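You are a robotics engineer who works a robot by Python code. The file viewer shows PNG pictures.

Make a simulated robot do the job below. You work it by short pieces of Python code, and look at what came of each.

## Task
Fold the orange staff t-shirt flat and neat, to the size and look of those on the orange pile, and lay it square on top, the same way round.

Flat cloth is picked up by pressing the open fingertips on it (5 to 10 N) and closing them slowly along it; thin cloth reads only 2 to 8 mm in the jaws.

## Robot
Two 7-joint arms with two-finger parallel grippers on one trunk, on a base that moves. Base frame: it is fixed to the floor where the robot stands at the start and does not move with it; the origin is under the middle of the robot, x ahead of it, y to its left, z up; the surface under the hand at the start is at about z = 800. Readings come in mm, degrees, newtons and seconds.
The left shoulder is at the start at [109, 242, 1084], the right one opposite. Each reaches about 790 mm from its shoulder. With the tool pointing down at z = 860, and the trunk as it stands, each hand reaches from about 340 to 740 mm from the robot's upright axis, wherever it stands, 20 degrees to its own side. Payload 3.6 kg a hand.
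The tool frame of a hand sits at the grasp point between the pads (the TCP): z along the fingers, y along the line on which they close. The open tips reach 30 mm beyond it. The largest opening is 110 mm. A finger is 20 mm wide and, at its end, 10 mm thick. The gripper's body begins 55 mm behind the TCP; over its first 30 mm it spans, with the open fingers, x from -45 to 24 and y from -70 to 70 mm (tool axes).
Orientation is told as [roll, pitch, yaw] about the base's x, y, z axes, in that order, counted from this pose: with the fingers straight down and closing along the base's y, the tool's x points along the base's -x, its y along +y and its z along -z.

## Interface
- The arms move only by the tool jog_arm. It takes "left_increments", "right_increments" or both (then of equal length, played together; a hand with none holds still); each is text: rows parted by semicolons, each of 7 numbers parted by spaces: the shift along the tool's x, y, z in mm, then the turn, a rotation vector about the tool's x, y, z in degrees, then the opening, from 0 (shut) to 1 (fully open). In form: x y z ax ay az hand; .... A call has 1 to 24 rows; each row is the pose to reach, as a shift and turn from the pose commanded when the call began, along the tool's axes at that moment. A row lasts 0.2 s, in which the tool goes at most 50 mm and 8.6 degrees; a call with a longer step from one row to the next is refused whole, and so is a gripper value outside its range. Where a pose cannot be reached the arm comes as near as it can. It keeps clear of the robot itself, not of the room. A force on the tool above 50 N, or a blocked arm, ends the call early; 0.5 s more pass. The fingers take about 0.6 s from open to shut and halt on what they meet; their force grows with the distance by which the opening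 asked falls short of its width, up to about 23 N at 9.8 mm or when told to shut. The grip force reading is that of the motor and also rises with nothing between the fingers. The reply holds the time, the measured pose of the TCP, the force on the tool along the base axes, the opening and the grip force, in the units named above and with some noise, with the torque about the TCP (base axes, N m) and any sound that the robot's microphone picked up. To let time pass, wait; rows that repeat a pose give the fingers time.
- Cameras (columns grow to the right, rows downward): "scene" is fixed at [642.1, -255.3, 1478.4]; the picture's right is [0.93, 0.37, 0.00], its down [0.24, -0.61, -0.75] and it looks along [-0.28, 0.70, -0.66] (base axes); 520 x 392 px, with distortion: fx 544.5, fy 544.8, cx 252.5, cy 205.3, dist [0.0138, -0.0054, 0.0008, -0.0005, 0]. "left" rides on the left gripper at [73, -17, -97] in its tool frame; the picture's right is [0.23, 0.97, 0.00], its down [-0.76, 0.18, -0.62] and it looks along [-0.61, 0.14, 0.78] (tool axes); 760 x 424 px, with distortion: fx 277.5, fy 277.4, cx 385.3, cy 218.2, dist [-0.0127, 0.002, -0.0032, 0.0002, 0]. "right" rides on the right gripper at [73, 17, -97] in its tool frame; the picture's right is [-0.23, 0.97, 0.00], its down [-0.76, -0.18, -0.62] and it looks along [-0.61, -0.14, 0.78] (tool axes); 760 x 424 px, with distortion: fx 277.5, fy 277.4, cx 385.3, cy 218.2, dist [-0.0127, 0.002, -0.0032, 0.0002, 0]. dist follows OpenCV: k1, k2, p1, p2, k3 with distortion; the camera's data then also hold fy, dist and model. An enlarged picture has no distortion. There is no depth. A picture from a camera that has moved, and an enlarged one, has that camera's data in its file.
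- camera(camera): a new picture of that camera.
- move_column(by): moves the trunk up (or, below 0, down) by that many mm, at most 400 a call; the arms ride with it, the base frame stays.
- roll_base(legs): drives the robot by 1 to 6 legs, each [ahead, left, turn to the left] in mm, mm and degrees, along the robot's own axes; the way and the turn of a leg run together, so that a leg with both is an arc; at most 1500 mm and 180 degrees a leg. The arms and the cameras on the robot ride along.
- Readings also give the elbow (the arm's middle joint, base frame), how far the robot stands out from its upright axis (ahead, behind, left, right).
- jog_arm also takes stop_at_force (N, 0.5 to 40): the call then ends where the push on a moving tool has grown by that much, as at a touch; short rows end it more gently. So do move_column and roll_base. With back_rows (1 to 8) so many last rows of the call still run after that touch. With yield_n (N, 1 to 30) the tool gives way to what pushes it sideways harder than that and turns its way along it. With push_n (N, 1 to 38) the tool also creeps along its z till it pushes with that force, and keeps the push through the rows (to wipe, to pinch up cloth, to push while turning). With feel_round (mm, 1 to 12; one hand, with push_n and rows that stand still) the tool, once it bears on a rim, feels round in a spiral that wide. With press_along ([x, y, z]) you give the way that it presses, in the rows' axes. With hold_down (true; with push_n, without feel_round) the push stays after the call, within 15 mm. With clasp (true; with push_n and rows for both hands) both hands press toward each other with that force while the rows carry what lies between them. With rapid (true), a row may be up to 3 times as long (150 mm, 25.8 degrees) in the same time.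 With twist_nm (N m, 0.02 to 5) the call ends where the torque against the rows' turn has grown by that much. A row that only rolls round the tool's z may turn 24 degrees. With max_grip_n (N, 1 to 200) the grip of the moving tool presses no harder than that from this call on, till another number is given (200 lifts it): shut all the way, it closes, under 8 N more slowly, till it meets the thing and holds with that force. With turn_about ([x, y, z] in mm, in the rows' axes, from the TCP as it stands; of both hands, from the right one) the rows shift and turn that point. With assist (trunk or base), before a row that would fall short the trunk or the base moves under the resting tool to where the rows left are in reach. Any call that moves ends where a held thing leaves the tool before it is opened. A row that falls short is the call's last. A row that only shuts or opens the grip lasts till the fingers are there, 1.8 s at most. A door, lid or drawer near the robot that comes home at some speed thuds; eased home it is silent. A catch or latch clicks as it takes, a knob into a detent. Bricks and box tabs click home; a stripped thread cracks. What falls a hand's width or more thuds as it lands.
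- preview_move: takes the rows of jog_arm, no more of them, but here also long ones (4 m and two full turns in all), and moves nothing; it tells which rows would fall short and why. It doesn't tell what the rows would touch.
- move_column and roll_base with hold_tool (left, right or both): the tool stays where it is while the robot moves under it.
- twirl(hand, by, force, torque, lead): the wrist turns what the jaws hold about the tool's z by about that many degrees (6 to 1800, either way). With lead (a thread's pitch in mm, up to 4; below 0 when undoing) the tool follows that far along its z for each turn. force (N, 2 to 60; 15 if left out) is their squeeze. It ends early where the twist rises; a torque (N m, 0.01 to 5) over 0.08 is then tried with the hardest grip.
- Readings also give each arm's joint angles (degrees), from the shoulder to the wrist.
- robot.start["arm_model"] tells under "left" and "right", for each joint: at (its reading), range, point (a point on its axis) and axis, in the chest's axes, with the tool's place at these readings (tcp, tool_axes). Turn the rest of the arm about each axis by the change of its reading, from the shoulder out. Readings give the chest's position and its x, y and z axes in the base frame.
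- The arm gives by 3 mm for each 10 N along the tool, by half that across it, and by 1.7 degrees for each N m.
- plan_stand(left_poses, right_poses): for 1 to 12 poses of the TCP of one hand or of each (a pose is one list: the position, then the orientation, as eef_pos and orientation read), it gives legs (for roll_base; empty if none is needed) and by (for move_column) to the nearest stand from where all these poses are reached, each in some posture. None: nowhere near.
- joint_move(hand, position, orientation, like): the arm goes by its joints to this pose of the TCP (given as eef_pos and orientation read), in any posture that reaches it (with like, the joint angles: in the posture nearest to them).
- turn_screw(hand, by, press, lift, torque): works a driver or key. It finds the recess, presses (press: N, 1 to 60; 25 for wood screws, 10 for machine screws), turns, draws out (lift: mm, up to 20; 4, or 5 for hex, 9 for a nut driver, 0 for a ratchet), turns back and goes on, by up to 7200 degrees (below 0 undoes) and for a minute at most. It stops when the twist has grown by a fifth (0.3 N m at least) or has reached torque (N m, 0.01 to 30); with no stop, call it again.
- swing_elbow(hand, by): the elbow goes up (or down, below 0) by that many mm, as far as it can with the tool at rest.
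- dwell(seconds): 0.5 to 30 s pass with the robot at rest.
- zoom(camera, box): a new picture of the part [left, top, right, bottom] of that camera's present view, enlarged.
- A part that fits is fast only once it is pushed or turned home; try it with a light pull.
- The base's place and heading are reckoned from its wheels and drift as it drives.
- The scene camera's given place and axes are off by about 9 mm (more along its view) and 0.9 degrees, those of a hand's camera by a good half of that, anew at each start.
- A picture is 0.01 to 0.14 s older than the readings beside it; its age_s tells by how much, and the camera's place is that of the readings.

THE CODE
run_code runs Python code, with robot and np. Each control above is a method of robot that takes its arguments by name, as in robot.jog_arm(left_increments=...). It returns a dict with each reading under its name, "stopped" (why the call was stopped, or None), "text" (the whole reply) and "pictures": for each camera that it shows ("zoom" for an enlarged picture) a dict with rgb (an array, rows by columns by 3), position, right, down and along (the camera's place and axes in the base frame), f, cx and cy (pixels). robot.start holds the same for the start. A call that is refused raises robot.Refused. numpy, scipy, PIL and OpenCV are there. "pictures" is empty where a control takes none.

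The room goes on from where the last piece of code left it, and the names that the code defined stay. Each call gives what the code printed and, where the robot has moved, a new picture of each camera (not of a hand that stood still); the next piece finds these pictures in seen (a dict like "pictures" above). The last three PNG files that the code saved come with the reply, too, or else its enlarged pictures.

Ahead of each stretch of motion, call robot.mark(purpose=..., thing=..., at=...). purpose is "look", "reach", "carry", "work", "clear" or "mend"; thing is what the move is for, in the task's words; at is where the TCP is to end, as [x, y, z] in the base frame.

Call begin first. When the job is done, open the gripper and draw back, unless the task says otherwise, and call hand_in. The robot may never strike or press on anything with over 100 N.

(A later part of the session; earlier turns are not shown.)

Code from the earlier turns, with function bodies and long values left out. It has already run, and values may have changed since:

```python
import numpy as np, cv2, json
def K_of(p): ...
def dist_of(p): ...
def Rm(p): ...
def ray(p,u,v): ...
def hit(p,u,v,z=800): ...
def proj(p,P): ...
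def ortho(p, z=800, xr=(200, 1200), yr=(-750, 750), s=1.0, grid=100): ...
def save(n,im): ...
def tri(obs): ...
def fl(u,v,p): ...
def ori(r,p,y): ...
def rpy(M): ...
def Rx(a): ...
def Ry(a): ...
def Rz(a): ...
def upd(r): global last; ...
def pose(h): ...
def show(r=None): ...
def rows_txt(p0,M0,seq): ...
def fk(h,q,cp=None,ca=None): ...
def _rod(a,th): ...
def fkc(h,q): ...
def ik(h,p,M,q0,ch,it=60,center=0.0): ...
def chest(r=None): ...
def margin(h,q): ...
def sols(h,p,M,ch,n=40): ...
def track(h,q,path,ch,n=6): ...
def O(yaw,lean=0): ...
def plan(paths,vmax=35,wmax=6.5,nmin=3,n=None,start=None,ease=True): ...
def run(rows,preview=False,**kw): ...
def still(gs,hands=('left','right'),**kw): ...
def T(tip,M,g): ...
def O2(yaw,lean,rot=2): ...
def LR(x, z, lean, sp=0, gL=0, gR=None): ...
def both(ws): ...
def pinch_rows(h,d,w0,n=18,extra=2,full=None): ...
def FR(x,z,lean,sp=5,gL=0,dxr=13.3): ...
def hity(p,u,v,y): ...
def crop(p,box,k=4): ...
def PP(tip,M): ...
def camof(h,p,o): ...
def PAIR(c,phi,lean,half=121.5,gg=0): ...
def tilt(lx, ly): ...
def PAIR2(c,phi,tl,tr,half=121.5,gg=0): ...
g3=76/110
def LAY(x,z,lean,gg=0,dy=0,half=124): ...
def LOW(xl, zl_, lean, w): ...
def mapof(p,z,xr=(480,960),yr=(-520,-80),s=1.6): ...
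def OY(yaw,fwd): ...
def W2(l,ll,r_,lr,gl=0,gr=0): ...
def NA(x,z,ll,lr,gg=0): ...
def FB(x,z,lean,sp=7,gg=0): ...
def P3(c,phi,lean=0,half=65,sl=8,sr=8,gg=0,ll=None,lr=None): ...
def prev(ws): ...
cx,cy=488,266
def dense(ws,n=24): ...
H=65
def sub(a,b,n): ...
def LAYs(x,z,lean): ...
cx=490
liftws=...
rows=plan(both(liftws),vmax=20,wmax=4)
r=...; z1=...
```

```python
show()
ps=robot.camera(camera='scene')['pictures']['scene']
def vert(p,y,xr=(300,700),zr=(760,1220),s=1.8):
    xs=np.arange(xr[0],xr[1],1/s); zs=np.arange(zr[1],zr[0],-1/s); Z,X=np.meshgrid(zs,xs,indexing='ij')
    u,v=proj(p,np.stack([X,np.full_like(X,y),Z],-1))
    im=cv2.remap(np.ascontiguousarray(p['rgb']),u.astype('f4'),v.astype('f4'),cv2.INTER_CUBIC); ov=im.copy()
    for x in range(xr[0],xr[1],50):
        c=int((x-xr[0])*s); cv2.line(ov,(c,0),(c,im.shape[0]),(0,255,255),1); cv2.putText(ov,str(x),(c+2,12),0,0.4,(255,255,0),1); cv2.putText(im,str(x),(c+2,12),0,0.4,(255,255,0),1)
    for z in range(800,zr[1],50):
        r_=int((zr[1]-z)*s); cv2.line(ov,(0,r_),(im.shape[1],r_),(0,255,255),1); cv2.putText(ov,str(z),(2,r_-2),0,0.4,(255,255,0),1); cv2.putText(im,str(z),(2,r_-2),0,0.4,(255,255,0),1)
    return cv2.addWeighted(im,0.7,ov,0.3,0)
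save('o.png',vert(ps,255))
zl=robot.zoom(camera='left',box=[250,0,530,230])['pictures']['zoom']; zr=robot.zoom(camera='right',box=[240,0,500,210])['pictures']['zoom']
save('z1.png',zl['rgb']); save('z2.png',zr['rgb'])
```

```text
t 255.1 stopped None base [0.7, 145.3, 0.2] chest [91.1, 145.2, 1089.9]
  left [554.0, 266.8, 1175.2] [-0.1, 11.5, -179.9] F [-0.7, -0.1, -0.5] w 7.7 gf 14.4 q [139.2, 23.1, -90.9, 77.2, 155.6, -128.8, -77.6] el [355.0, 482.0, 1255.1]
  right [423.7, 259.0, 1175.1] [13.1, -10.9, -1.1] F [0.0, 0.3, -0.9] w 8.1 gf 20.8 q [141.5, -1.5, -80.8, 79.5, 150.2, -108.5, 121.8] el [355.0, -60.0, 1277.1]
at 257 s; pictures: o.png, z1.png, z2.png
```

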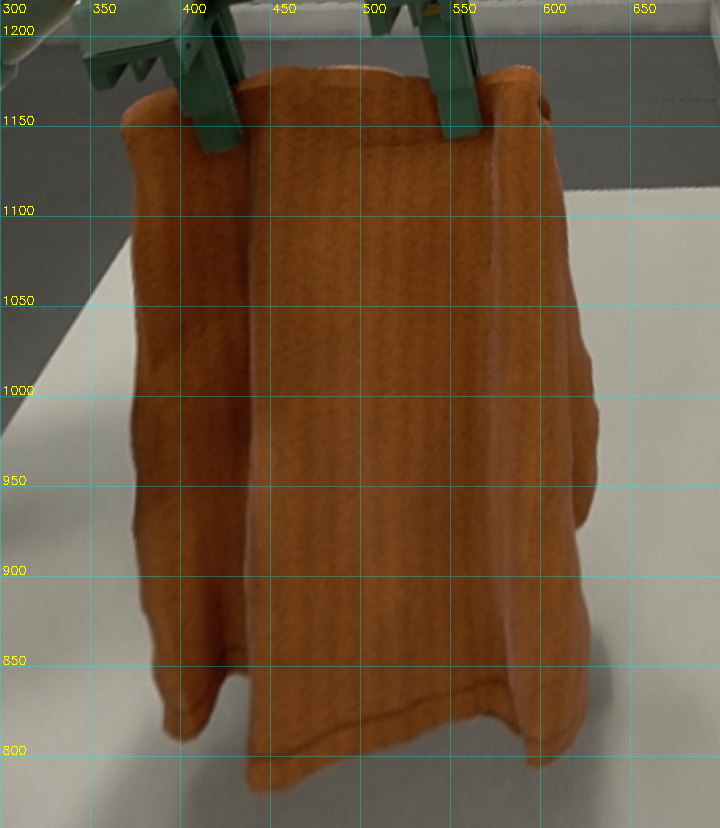

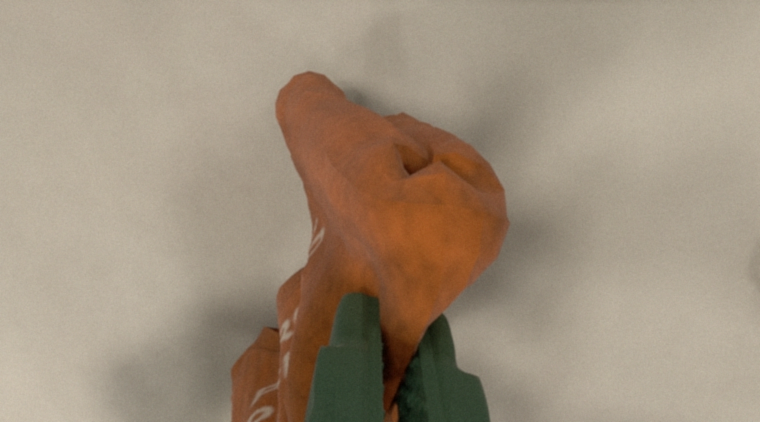

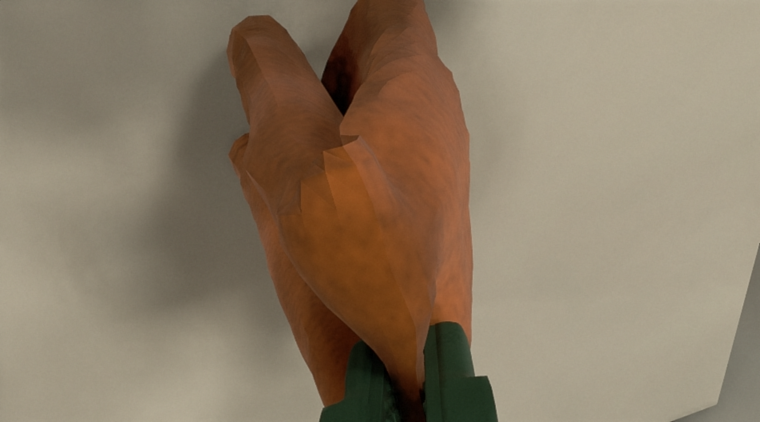

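```python
robot.mark(purpose='carry',thing='orange staff t-shirt',at=[487,210,1247])
turnws=[PAIR2([512,245,1175],25,(17,0),(16,13),half=H),PAIR2([510,200,1198],60,(22,0),(23,7),half=H),PAIR2([500,150,1220],90,(25,0),(25,0),half=H)]
rows=plan(both(turnws),vmax=20,wmax=4.5)
r=run(rows,preview=True)
if 'every row' in r['text']:
    r=run(rows); show(r)
    z1=robot.zoom(camera='scene',box=[20,40,420,392])['pictures']['zoom']; save('z1.png',z1['rgb'])
```

```text
preview 24 rows: every row is in reach
t 262.0 stopped None base [0.7, 145.3, 0.2] chest [91.2, 145.2, 1089.5]
  left [486.8, 215.3, 1247.0] [25.4, -0.1, -90.1] F [-0.7, -0.3, -0.7] w 7.4 gf 14.0 q [155.0, 20.2, -92.8, 86.4, 154.3, -120.1, 18.1] el [303.0, 467.0, 1317.9]
  right [487.6, 84.9, 1246.9] [-24.9, 0.1, 89.9] F [-0.1, -0.1, -0.7] w 7.6 gf 18.4 q [144.3, 17.4, -77.8, 84.6, 155.5, -137.5, 32.9] el [340.0, -163.1, 1286.1]
at 263 s; pictures: scene, right, left, z1.png
```

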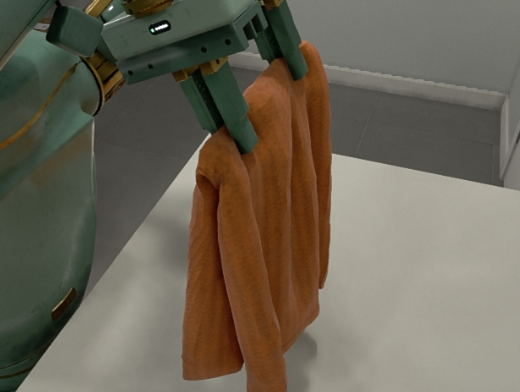

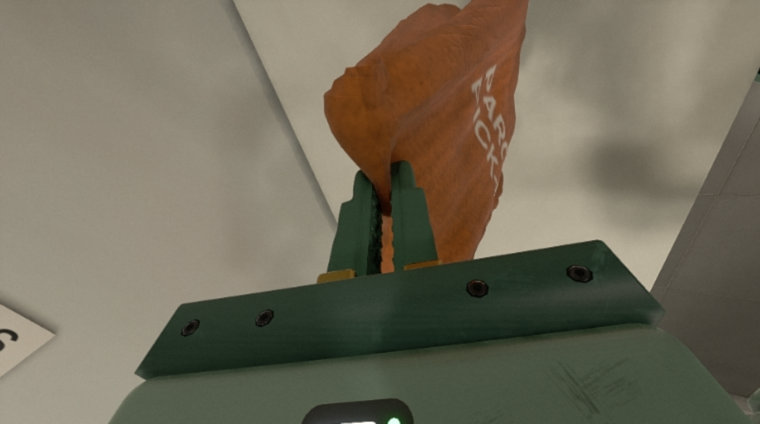

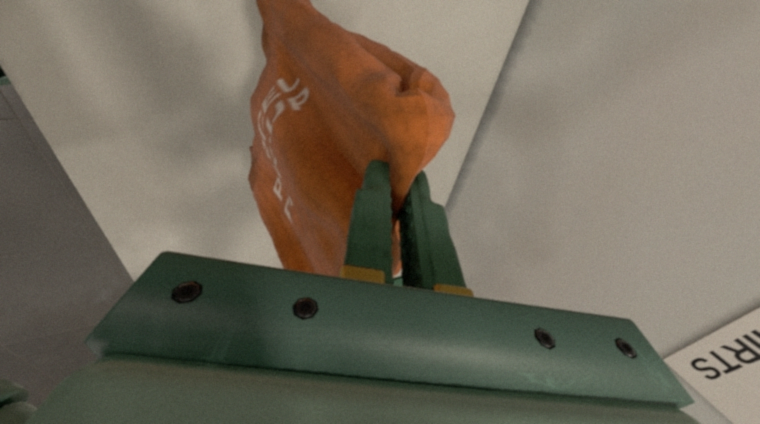

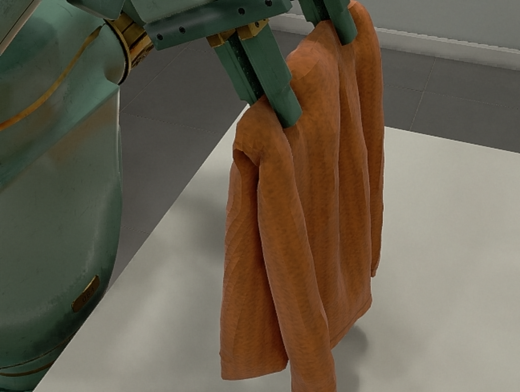

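```python
ps=seen['scene']; pl=seen['left']; pr=seen['right']
def hitx(p,u,v,x):
    d=ray(p,u,v); o=np.array(p['position'],float); return o+d*(x-o[0])/d[0]
for z in (900,920,940): print('right shoulder',z,hit(ps,183,379,z).round(),'flap corner',hit(ps,243,372,z).round(),'left hem',hit(ps,326,287,z).round(),'hem',hit(ps,317,318,z).round())
print('ridge right end',hitx(ps,200,172,497).round(),'ridge left end',hitx(ps,315,45,500).round())
def vertx(p,x,yr=(-50,350),zr=(840,1280),s=1.5):
    ys=np.arange(yr[1],yr[0],-1/s); zs=np.arange(zr[1],zr[0],-1/s); Z,Y=np.meshgrid(zs,ys,indexing='ij')
    u,v=proj(p,np.stack([np.full_like(Y,x),Y,Z],-1))
    return cv2.remap(np.ascontiguousarray(p['rgb']),u.astype('f4'),v.astype('f4'),cv2.INTER_CUBIC)
zl=robot.zoom(camera='left',box=[200,0,520,280])['pictures']['zoom']; zr=robot.zoom(camera='right',box=[280,0,600,280])['pictures']['zoom']
save('z1.png',zl['rgb']); save('z2.png',zr['rgb'])
z1=robot.zoom(camera='scene',box=[170,20,370,200])['pictures']['zoom']; save('z3.png',z1['rgb'])
```

```text
right shoulder 900 [435.  41. 900.] flap corner [498.  76. 900.] left hem [553. 240. 900.] hem [557. 185. 900.]
right shoulder 920 [442.  31. 920.] flap corner [503.  65. 920.] left hem [557. 223. 920.] hem [560. 170. 920.]
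right shoulder 940 [450.  21. 940.] flap corner [508.  53. 940.] left hem [560. 206. 940.] hem [563. 155. 940.]
ridge right end [ 497.   10. 1248.] ridge left end [ 500.  280. 1226.]
at 263 s; pictures: z1.png, z2.png, z3.png
```

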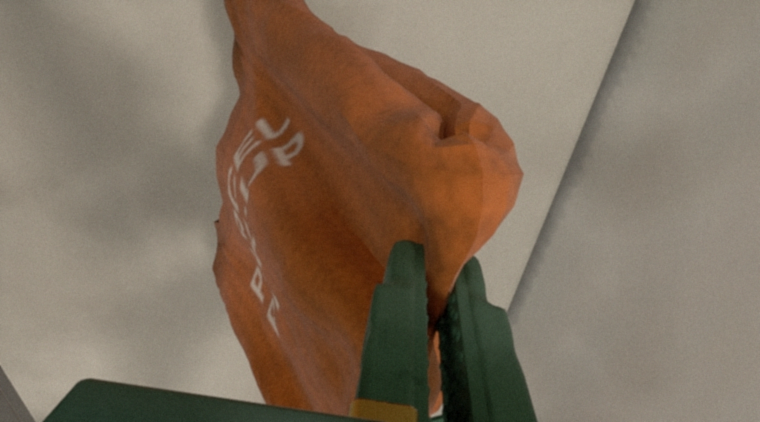

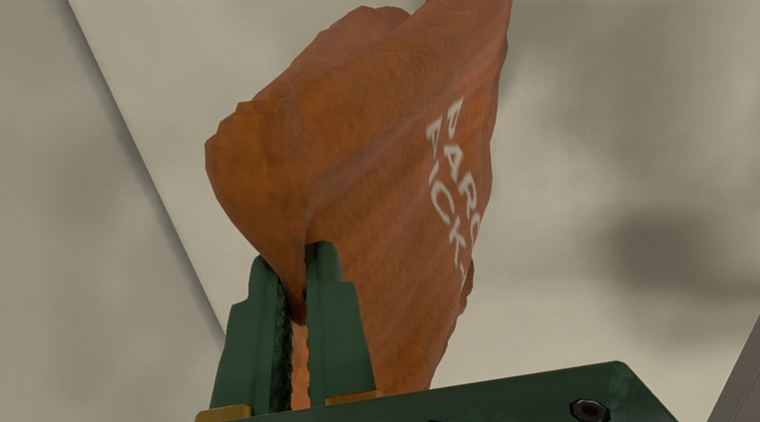

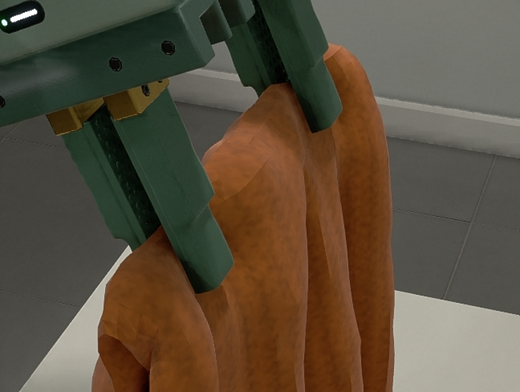

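```python
robot.mark(purpose='work',thing='orange staff t-shirt',at=[485,216,1247])
H2=69; SP=-4
w=P3([500,150,1220],93.1,lean=25,half=H2,sl=SP,sr=SP)
rows=plan(both([w]),vmax=3,wmax=1.2,nmin=5)
r=run(rows,preview=True)
if 'every row' in r['text']:
    r=run(rows); show(r)
    z1=robot.zoom(camera='scene',box=[20,40,420,392])['pictures']['zoom']; save('z1.png',z1['rgb'])
```

```text
preview 8 rows: every row is in reach
t 264.7 stopped None base [0.7, 145.3, 0.2] chest [91.3, 144.9, 1089.2]
  left [483.7, 215.8, 1247.5] [24.7, 3.5, -85.4] F [-0.9, -0.5, -0.6] w 7.4 gf 14.3 q [156.0, 17.3, -94.1, 84.1, 158.3, -126.7, 24.7] el [302.0, 451.1, 1322.9]
  right [490.5, 82.1, 1247.8] [-25.1, 3.4, 91.1] F [-0.1, 0.0, -0.8] w 7.6 gf 19.1 q [145.3, 16.5, -79.4, 83.3, 156.7, -139.8, 31.3] el [337.9, -158.1, 1290.1]
at 265 s; pictures: scene, right, left, z1.png
```

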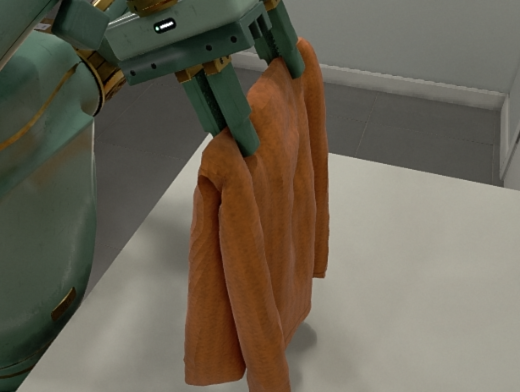

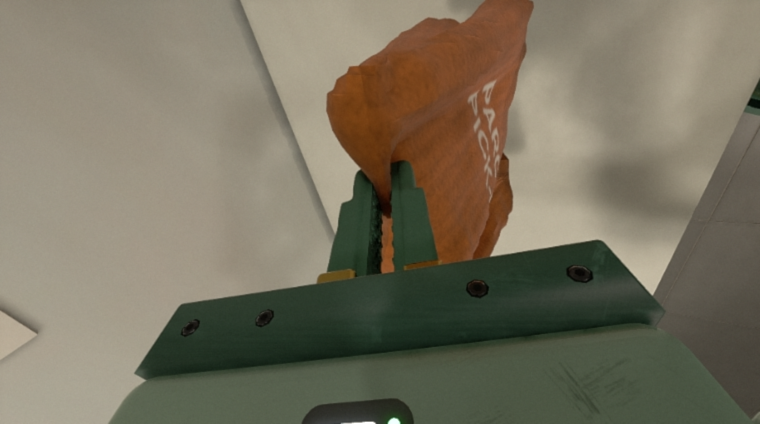

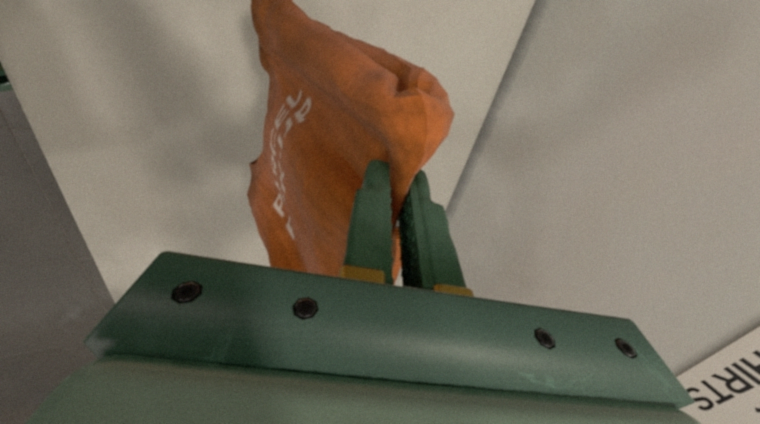

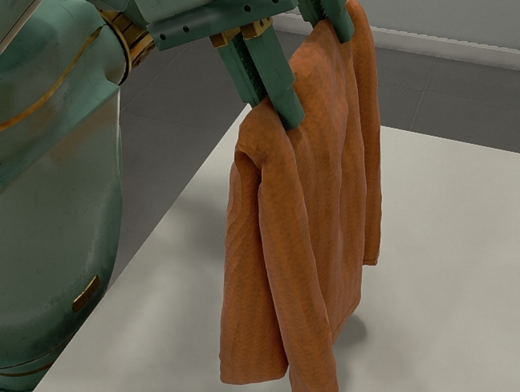

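```python
ps=seen['scene']; pl=seen['left']; pr=seen['right']
print('R shoulder',tri([(ps,185,383),(pr,533,6)]))
for z in (900,920,940):
    print(z,'Rsh',hit(ps,185,383,z).round(),hit(pr,533,6,z).round(),'Lsh',hit(pl,252,8,z).round(), 'L hem',hit(ps,326,277,z).round())
for z in (870,890,910):
    print(z,'collar tips L cam',hit(pl,250,163,z).round(),'R cam',hit(pr,508,155,z).round())
zl=robot.zoom(camera='left',box=[200,0,520,280])['pictures']['zoom']; zr=robot.zoom(camera='right',box=[280,0,600,280])['pictures']['zoom']
save('z1.png',zl['rgb']); save('z2.png',zr['rgb'])
```

```text
R shoulder (array([452.5,  28.4, 925. ]), [5.3, 5.3])
900 Rsh [440.  37. 900.] [458.  33. 900.] Lsh [458. 264. 900.] L hem [548. 258. 900.]
920 Rsh [447.  27. 920.] [457.  32. 920.] Lsh [456. 264. 920.] L hem [552. 240. 920.]
940 Rsh [454.  17. 940.] [456.  31. 940.] Lsh [454. 265. 940.] L hem [555. 222. 940.]
870 collar tips L cam [461.  50. 870.] R cam [475. 232. 870.]
890 collar tips L cam [459.  60. 890.] R cam [474. 222. 890.]
910 collar tips L cam [458.  69. 910.] R cam [472. 213. 910.]
at 265 s; pictures: z1.png, z2.png
```

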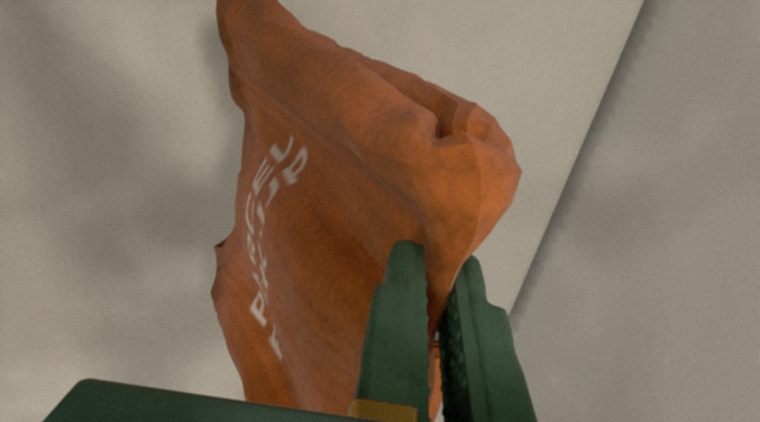

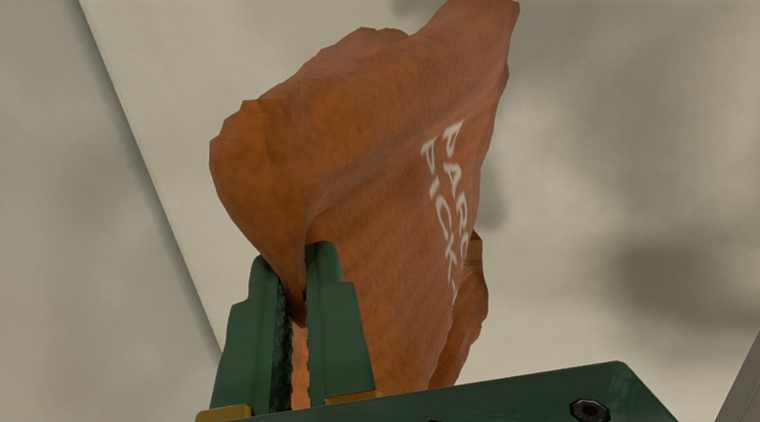

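```python
robot.mark(purpose='carry',thing='orange staff t-shirt',at=[502,-240,1247])
r=upd(robot.roll_base(legs=[[14,-452,0]])); show(r); print(r['text'][:400])
pl=robot.camera(camera='left')['pictures']['left']; pr=robot.camera(camera='right')['pictures']['right']
save('o.png',np.hstack([mapof(pl,857,xr=(400,960),s=1.4),mapof(pr,857,xr=(400,960),s=1.4)]))
```

```text
t 268.2 stopped None base [13.7, -304.0, -0.2] chest [107.1, -302.7, 1089.0]
  left [500.0, -232.3, 1247.6] [24.7, 3.5, -85.5] F [-0.6, -0.3, -0.3] w 7.4 gf 14.2 q [156.0, 17.3, -94.1, 84.1, 158.3, -126.7, 24.7] el [317.8, 3.1, 1323.3]
  right [506.4, -366.0, 1247.3] [-25.0, 3.5, 91.0] F [0.0, 0.1, -0.7] w 7.6 gf 19.0 q [145.3, 16.5, -79.4, 83.4, 156.7, -139.8, 31.3] el [354.0, -607.0, 1290.1]
time: 268.2
left_eef_pos: [500.0, -232.3, 1247.6]
left_orientation: [24.7, 3.5, -85.5]
left_contact_force: [-0.6, -0.3, -0.3]
left_moment: [0.05, -0.03, -0.01]
left_grip_width: 7.4
left_grip_force: 14.2
left_joint angles: [156.0, 17.3, -94.1, 84.1, 158.3, -126.7, 24.7]
left_elbow: [317.8, 3.1, 1323.3]
right_eef_pos: [506.4, -366.0, 1247.3]
right_orientation: [-25.0, 3.5, 91.0]
right_contact_force:
at 270 s; pictures: scene, right, left, o.png
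```

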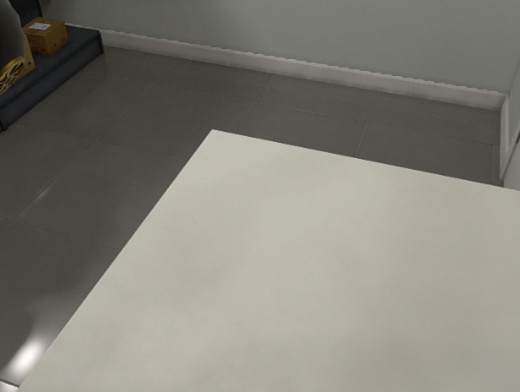

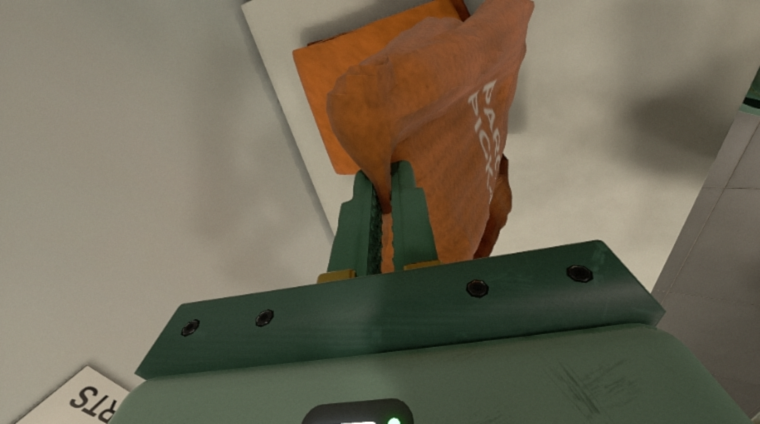

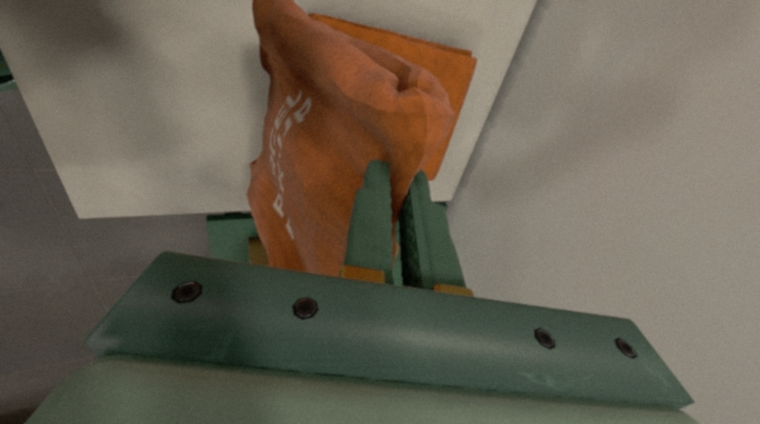

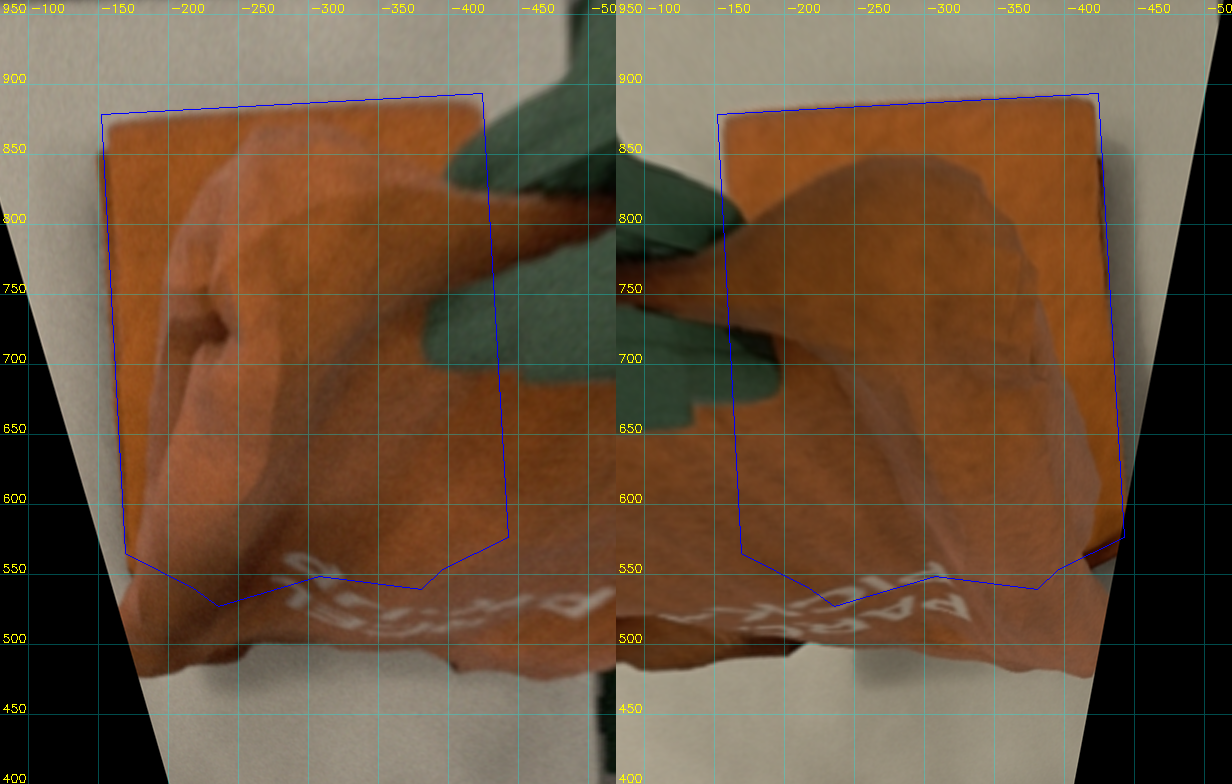

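```python
def L3(x,z,lean,gg=0,dy=1,half=H2,sp=SP): return P3([x,-288.5-(888-x)*0.055+dy,z],93.1,lean=lean,half=half,sl=sp,sr=sp,gg=gg)
robot.mark(purpose='carry',thing='orange staff t-shirt',at=[634,-233,1125])
full=[L3(518,1190,25),L3(526,1165,25),L3(582,1141,25),L3(650,1098,25),L3(715,1048,27),L3(785,978,33),L3(822,925,42),L3(843,893,49)]
r=run(plan(both(full),vmax=18,wmax=4),preview=True)
if 'every row' in r['text']:
    r=run(plan(both(full[:4]),vmax=15,wmax=4)); show(r)
    pl=robot.camera(camera='left')['pictures']['left']; pr=robot.camera(camera='right')['pictures']['right']
    save('o.png',np.hstack([mapof(pl,865,xr=(400,960),s=1.4),mapof(pr,865,xr=(400,960),s=1.4)]))
```

```text
preview 29 rows: every row is in reach
t 273.6 stopped None base [13.6, -304.1, -0.2] chest [106.9, -303.5, 1089.7]
  left [633.2, -235.1, 1124.6] [25.2, 3.6, -85.3] F [-0.7, -0.5, -0.3] w 7.4 gf 13.5 q [132.5, 13.9, -92.8, 74.5, 128.8, -114.5, 11.2] el [400.0, -16.0, 1230.0]
  right [640.5, -369.2, 1125.4] [-25.0, 3.6, 91.4] F [-0.4, 0.0, -0.4] w 7.6 gf 19.8 q [118.9, 11.8, -70.9, 72.7, 122.0, -132.7, 13.0] el [423.0, -583.0, 1173.0]
at 274 s; pictures: scene, right, left, o.png
```

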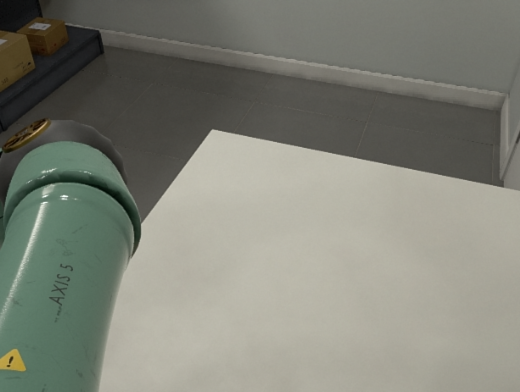

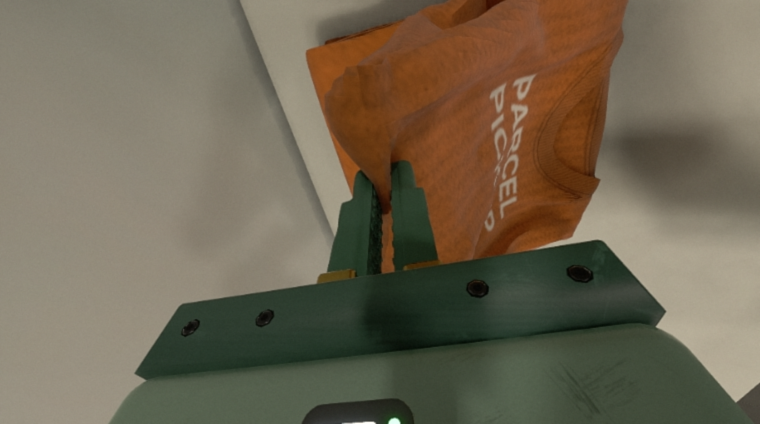

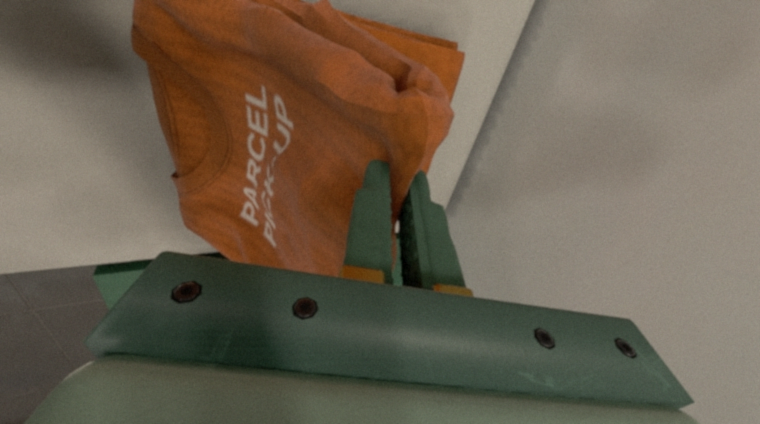

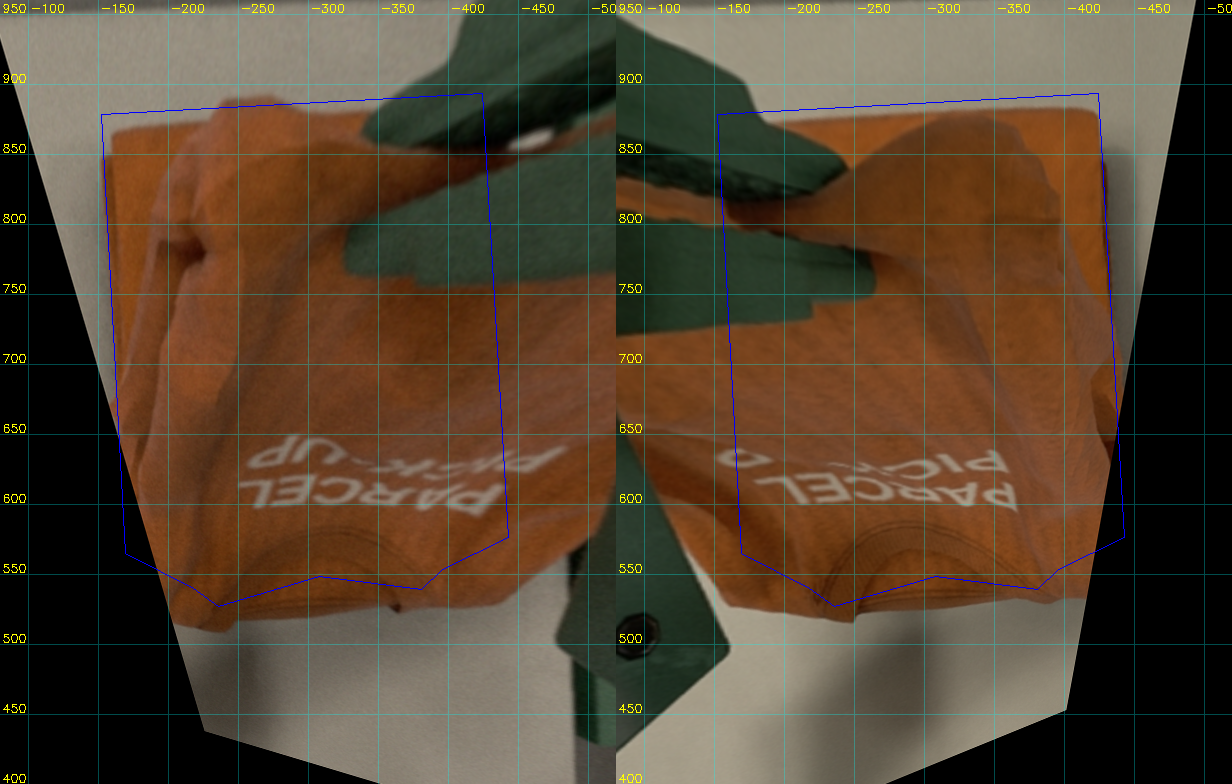

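```python
robot.mark(purpose='carry',thing='orange staff t-shirt',at=[765,-226,1003])
r=run(plan(both(full[4:6]),vmax=15,wmax=4)); show(r)
pl=robot.camera(camera='left')['pictures']['left']; pr=robot.camera(camera='right')['pictures']['right']
save('o.png',np.hstack([mapof(pl,868,xr=(400,960),s=1.4),mapof(pr,868,xr=(400,960),s=1.4)]))
```

```text
t 277.9 stopped None base [13.6, -304.1, -0.2] chest [107.0, -303.4, 1089.6]
  left [765.1, -227.1, 1003.7] [32.8, 3.5, -84.6] F [-1.1, -0.7, 0.0] w 7.4 gf 13.6 q [113.5, 4.0, -92.1, 47.4, 97.3, -90.8, -12.9] el [435.0, -70.0, 1134.0]
  right [773.4, -360.9, 1002.8] [-32.9, 3.4, 90.8] F [-0.3, -0.2, -0.6] w 7.6 gf 19.0 q [105.1, -1.1, -68.9, 40.9, 80.5, -96.0, -23.6] el [436.0, -512.9, 1100.1]
at 280 s; pictures: scene, right, left, o.png
```

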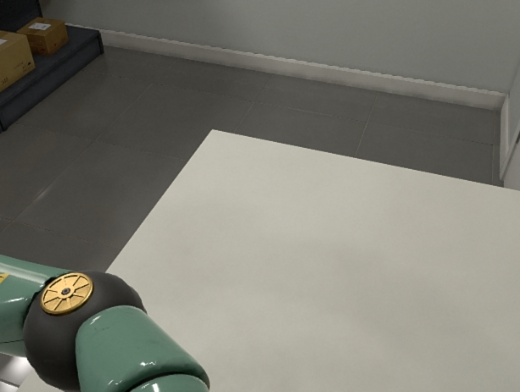

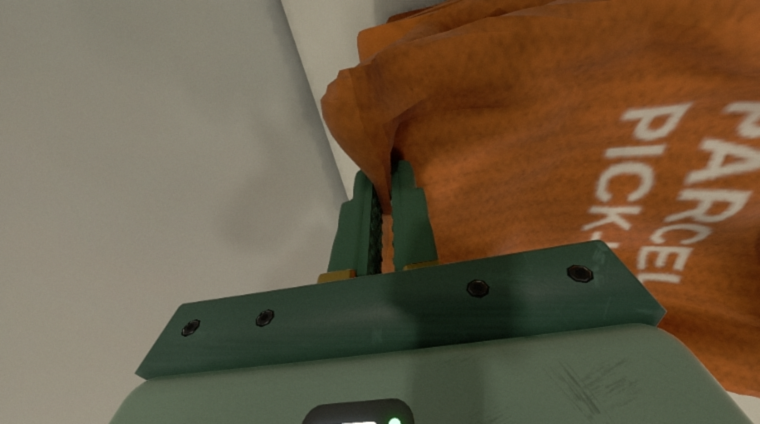

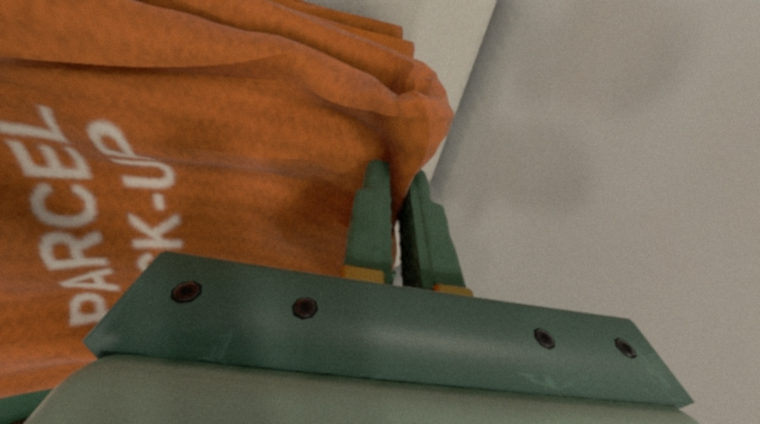

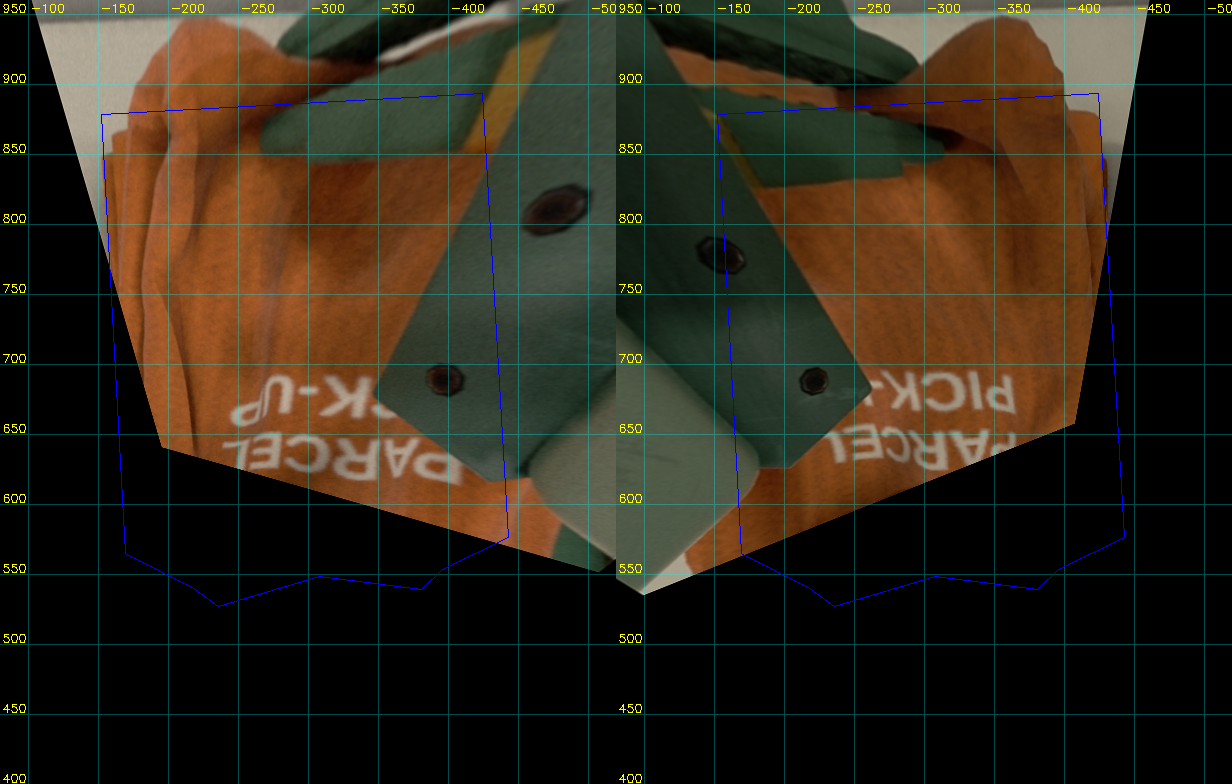

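```python
def mt(uL,vL,uR,vR,z=868,xr=(400,960),yr=(-520,-80),s=1.4):
    W=int(round((yr[1]-yr[0])*s))
    A=np.array([xr[1]-vL/s,yr[1]-uL/s,z]); B=np.array([xr[1]-vR/s,yr[1]-(uR-W)/s,z])
    ua,va=proj(pl,A); ub,vb=proj(pr,B)
    return tri([(pl,float(ua),float(va)),(pr,float(ub),float(vb))])
print('L of PARCEL (bottom right tip)',mt(224,443,829,429))
print('K',mt(343,382,880,381))
print('C top',mt(320,476,905,465))
zl=robot.zoom(camera='left',box=[0,0,470,262])['pictures']['zoom']; zr=robot.zoom(camera='right',box=[290,0,760,262])['pictures']['zoom']
save('z1.png',zl['rgb']); save('z2.png',zr['rgb'])
```

```text
L of PARCEL (bottom right tip) (array([ 650.1, -237.2,  874.4]), [4.9, 4.9])
K (array([ 689.6, -297. ,  905.1]), [1.7, 1.7])
C top (array([ 629.7, -296.6,  884.2]), [4.0, 4.0])
at 283 s; pictures: z1.png, z2.png
```

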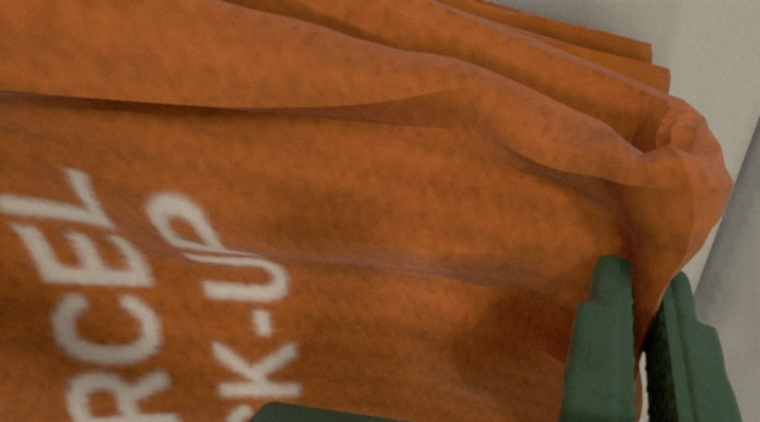

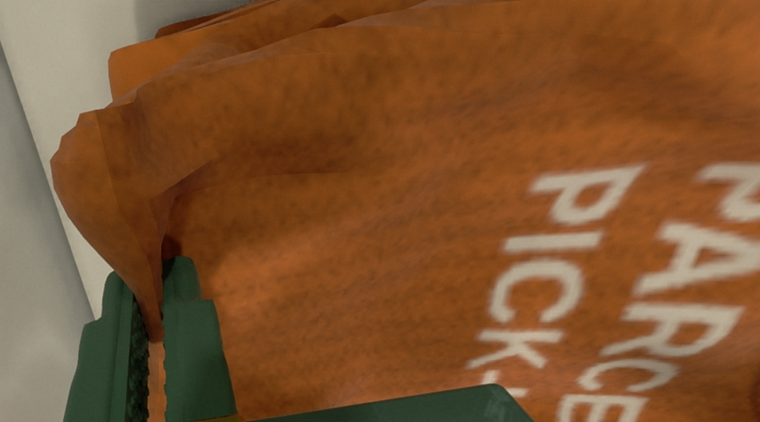

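```python
robot.mark(purpose='carry',thing='orange staff t-shirt',at=[819,-224,913])
rows=plan(both([L3(823,927,42),L3(845,893,49)]),vmax=12,wmax=3)
r=run(rows,preview=True)
if 'every row' in r['text']:
    r=run(rows); show(r)
    pl=robot.camera(camera='left')['pictures']['left']; pr=robot.camera(camera='right')['pictures']['right']
    save('o.png',np.hstack([mapof(pl,868,xr=(400,960),s=1.4),mapof(pr,868,xr=(400,960),s=1.4)]))
```

```text
preview 11 rows: every row is in reach
t 285.9 stopped None base [13.6, -304.1, -0.2] chest [106.9, -303.4, 1089.7]
  left [819.0, -224.2, 912.4] [49.3, 2.6, -84.0] F [-2.1, -1.1, 0.1] w 7.4 gf 14.0 q [102.9, 1.6, -99.8, 41.9, 69.0, -63.4, -10.0] el [438.1, -83.0, 1072.0]
  right [825.9, -357.8, 913.4] [-49.3, 2.4, 90.4] F [-0.8, -0.3, -0.5] w 7.4 gf 19.0 q [95.7, -2.9, -77.6, 34.6, 55.8, -62.5, -26.1] el [433.0, -502.0, 1044.9]
at 288 s; pictures: scene, right, left, o.png
```

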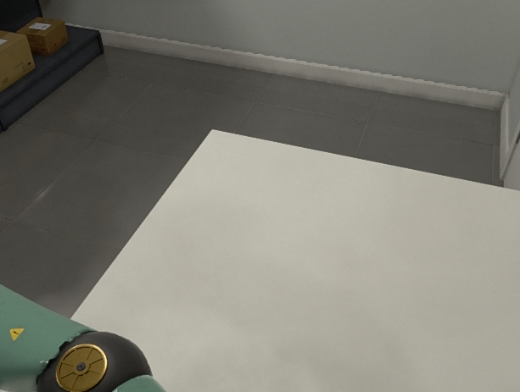

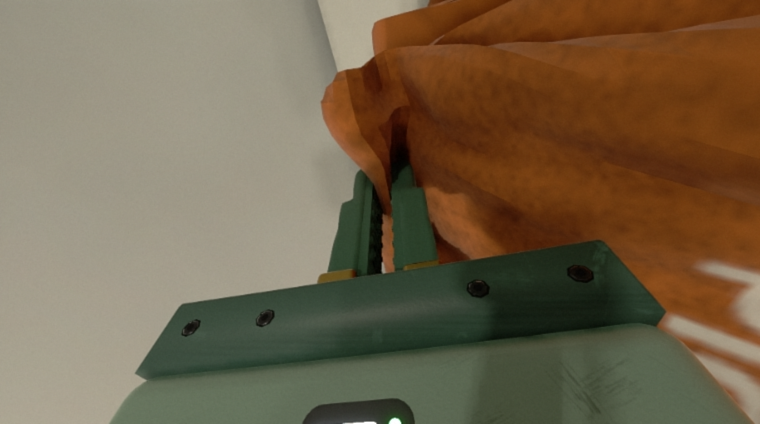

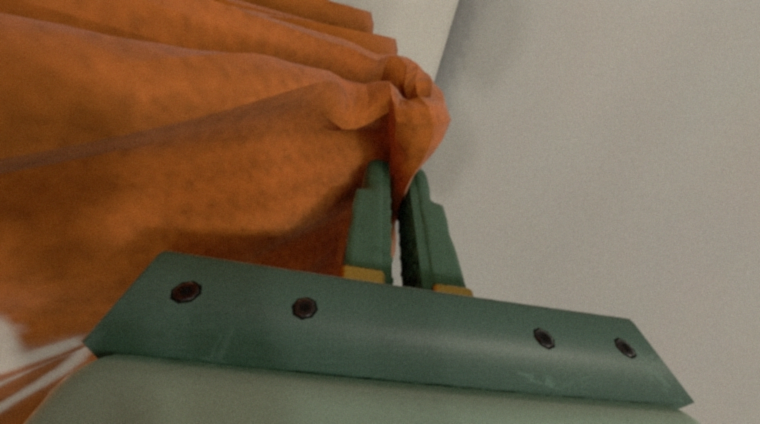

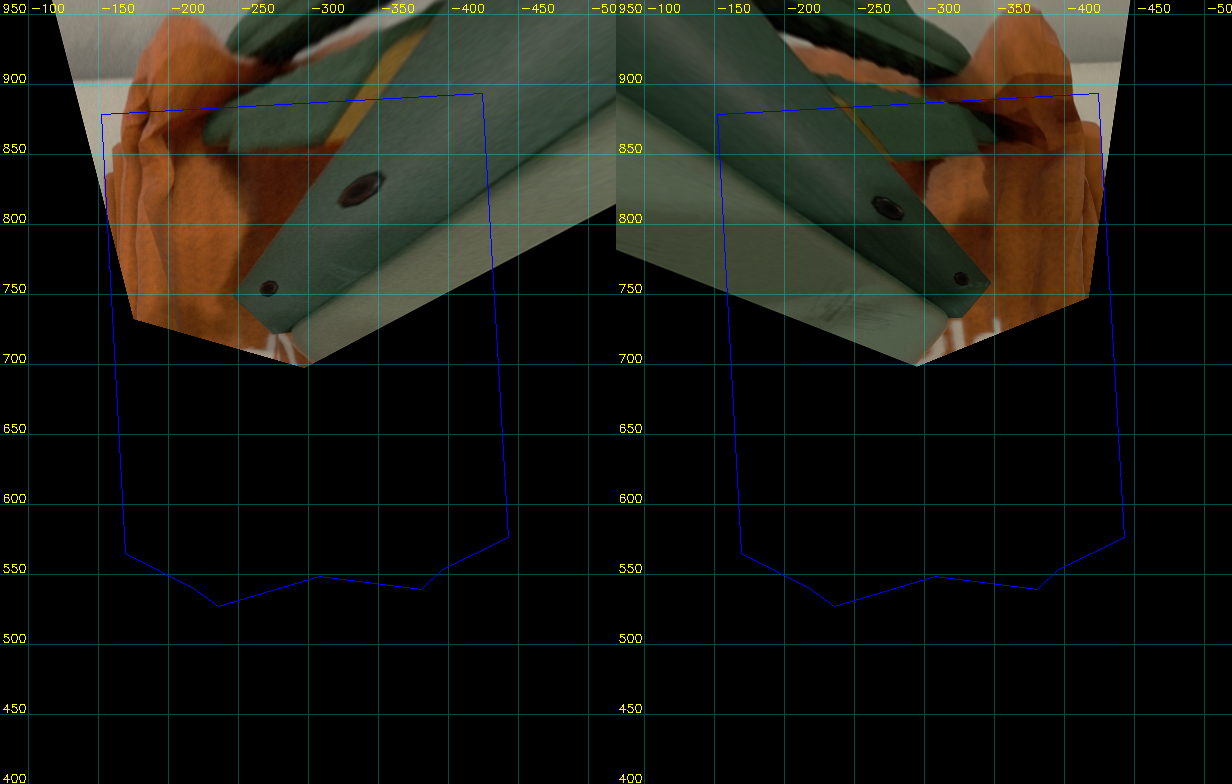

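```python
def LOW3(xl,zl_,lean,w):
    u=np.array([np.cos(np.radians(lean)),np.sin(np.radians(lean))])*w/2
    return L3(xl+u[0],zl_+u[1],lean,gg=w/110)
robot.mark(purpose='clear',thing='orange staff t-shirt',at=[835,-224,930])
ws=[LOW3(843,889,49,18),LOW3(844,888,50,36),LOW3(845,887,51,54)]
rows={'left':[],'right':[]}
prev_=None
rows=plan(both(ws),n=6,ease=False)
r=run(rows,preview=True)
if 'every row' in r['text']:
    r=run(rows); show(r)
```

```text
preview 6 rows: every row is in reach
t 290.8 stopped None base [13.6, -304.1, -0.2] chest [107.0, -303.5, 1089.6]
  left [834.7, -223.7, 926.2] [50.9, 2.6, -83.7] F [-1.9, -0.9, 0.5] w 54.2 gf 0.1 q [102.8, -2.5, -98.6, 32.5, 69.3, -59.9, -16.2] el [436.1, -104.8, 1073.1]
  right [842.2, -356.9, 926.5] [-51.1, 2.5, 89.8] F [-0.2, -0.5, -0.5] w 54.4 gf 0.0 q [98.5, -11.2, -76.4, 16.7, 56.4, -53.8, -36.1] el [424.9, -457.9, 1060.8]
at 291 s; pictures: scene, right, left
```

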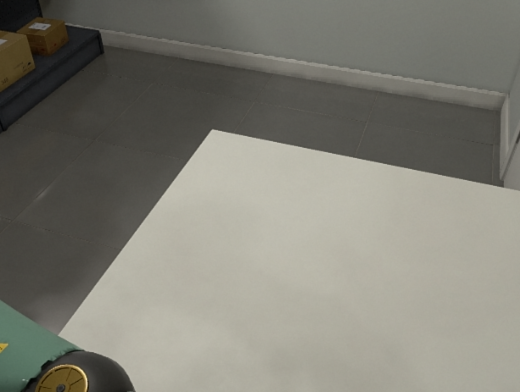

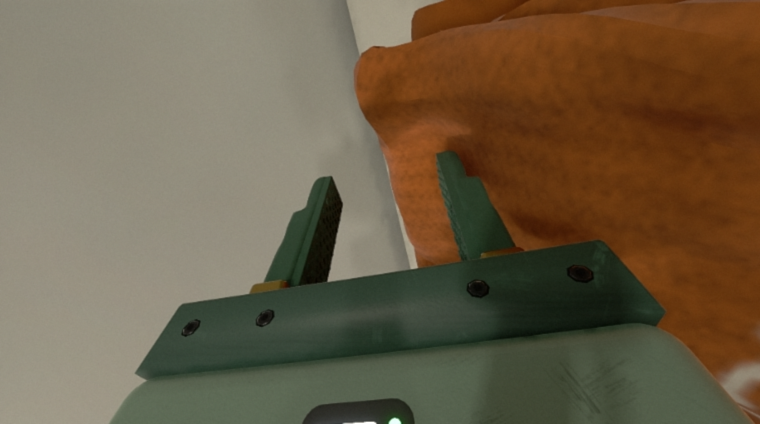

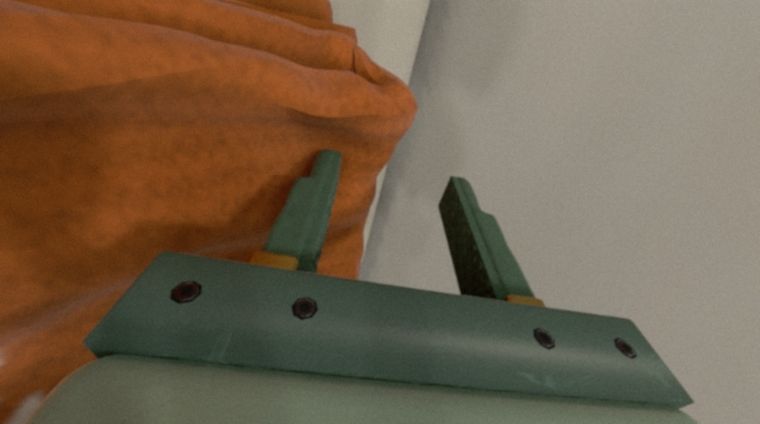

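```python
robot.mark(purpose='clear',thing='orange staff t-shirt',at=[690,-170,1060])
ws=[L3(842,945,50,gg=0.5),L3(785,995,36,gg=0.6,half=85,sp=-2),L3(700,1030,15,gg=1,half=130,sp=0)]
rows=plan(both(ws),vmax=25,wmax=5)
r=run(rows,preview=True)
if 'every row' in r['text']:
    r=run(rows); show(r)
    pl=robot.camera(camera='left')['pictures']['left']; pr=robot.camera(camera='right')['pictures']['right']
    save('o.png',np.hstack([mapof(pl,875,xr=(460,960),s=1.4),mapof(pr,875,xr=(460,960),s=1.4)]))
```

```text
preview 12 rows: every row is in reach
t 293.8 stopped None base [13.6, -304.1, -0.2] chest [107.2, -303.7, 1088.8]
  left [685.4, -168.5, 1059.5] [15.3, -0.3, -86.9] F [-0.2, -0.4, -0.1] w 110.0 gf 0.1 q [122.0, 18.6, -90.3, 62.6, 127.8, -112.0, -6.3] el [416.9, 9.0, 1176.1]
  right [700.0, -427.5, 1059.7] [-15.0, 0.4, 93.1] F [-0.4, 0.0, -0.1] w 110.0 gf 0.1 q [110.1, 11.4, -64.3, 54.4, 115.2, -129.6, -8.1] el [432.9, -582.1, 1128.1]
at 294 s; pictures: scene, right, left, o.png
```

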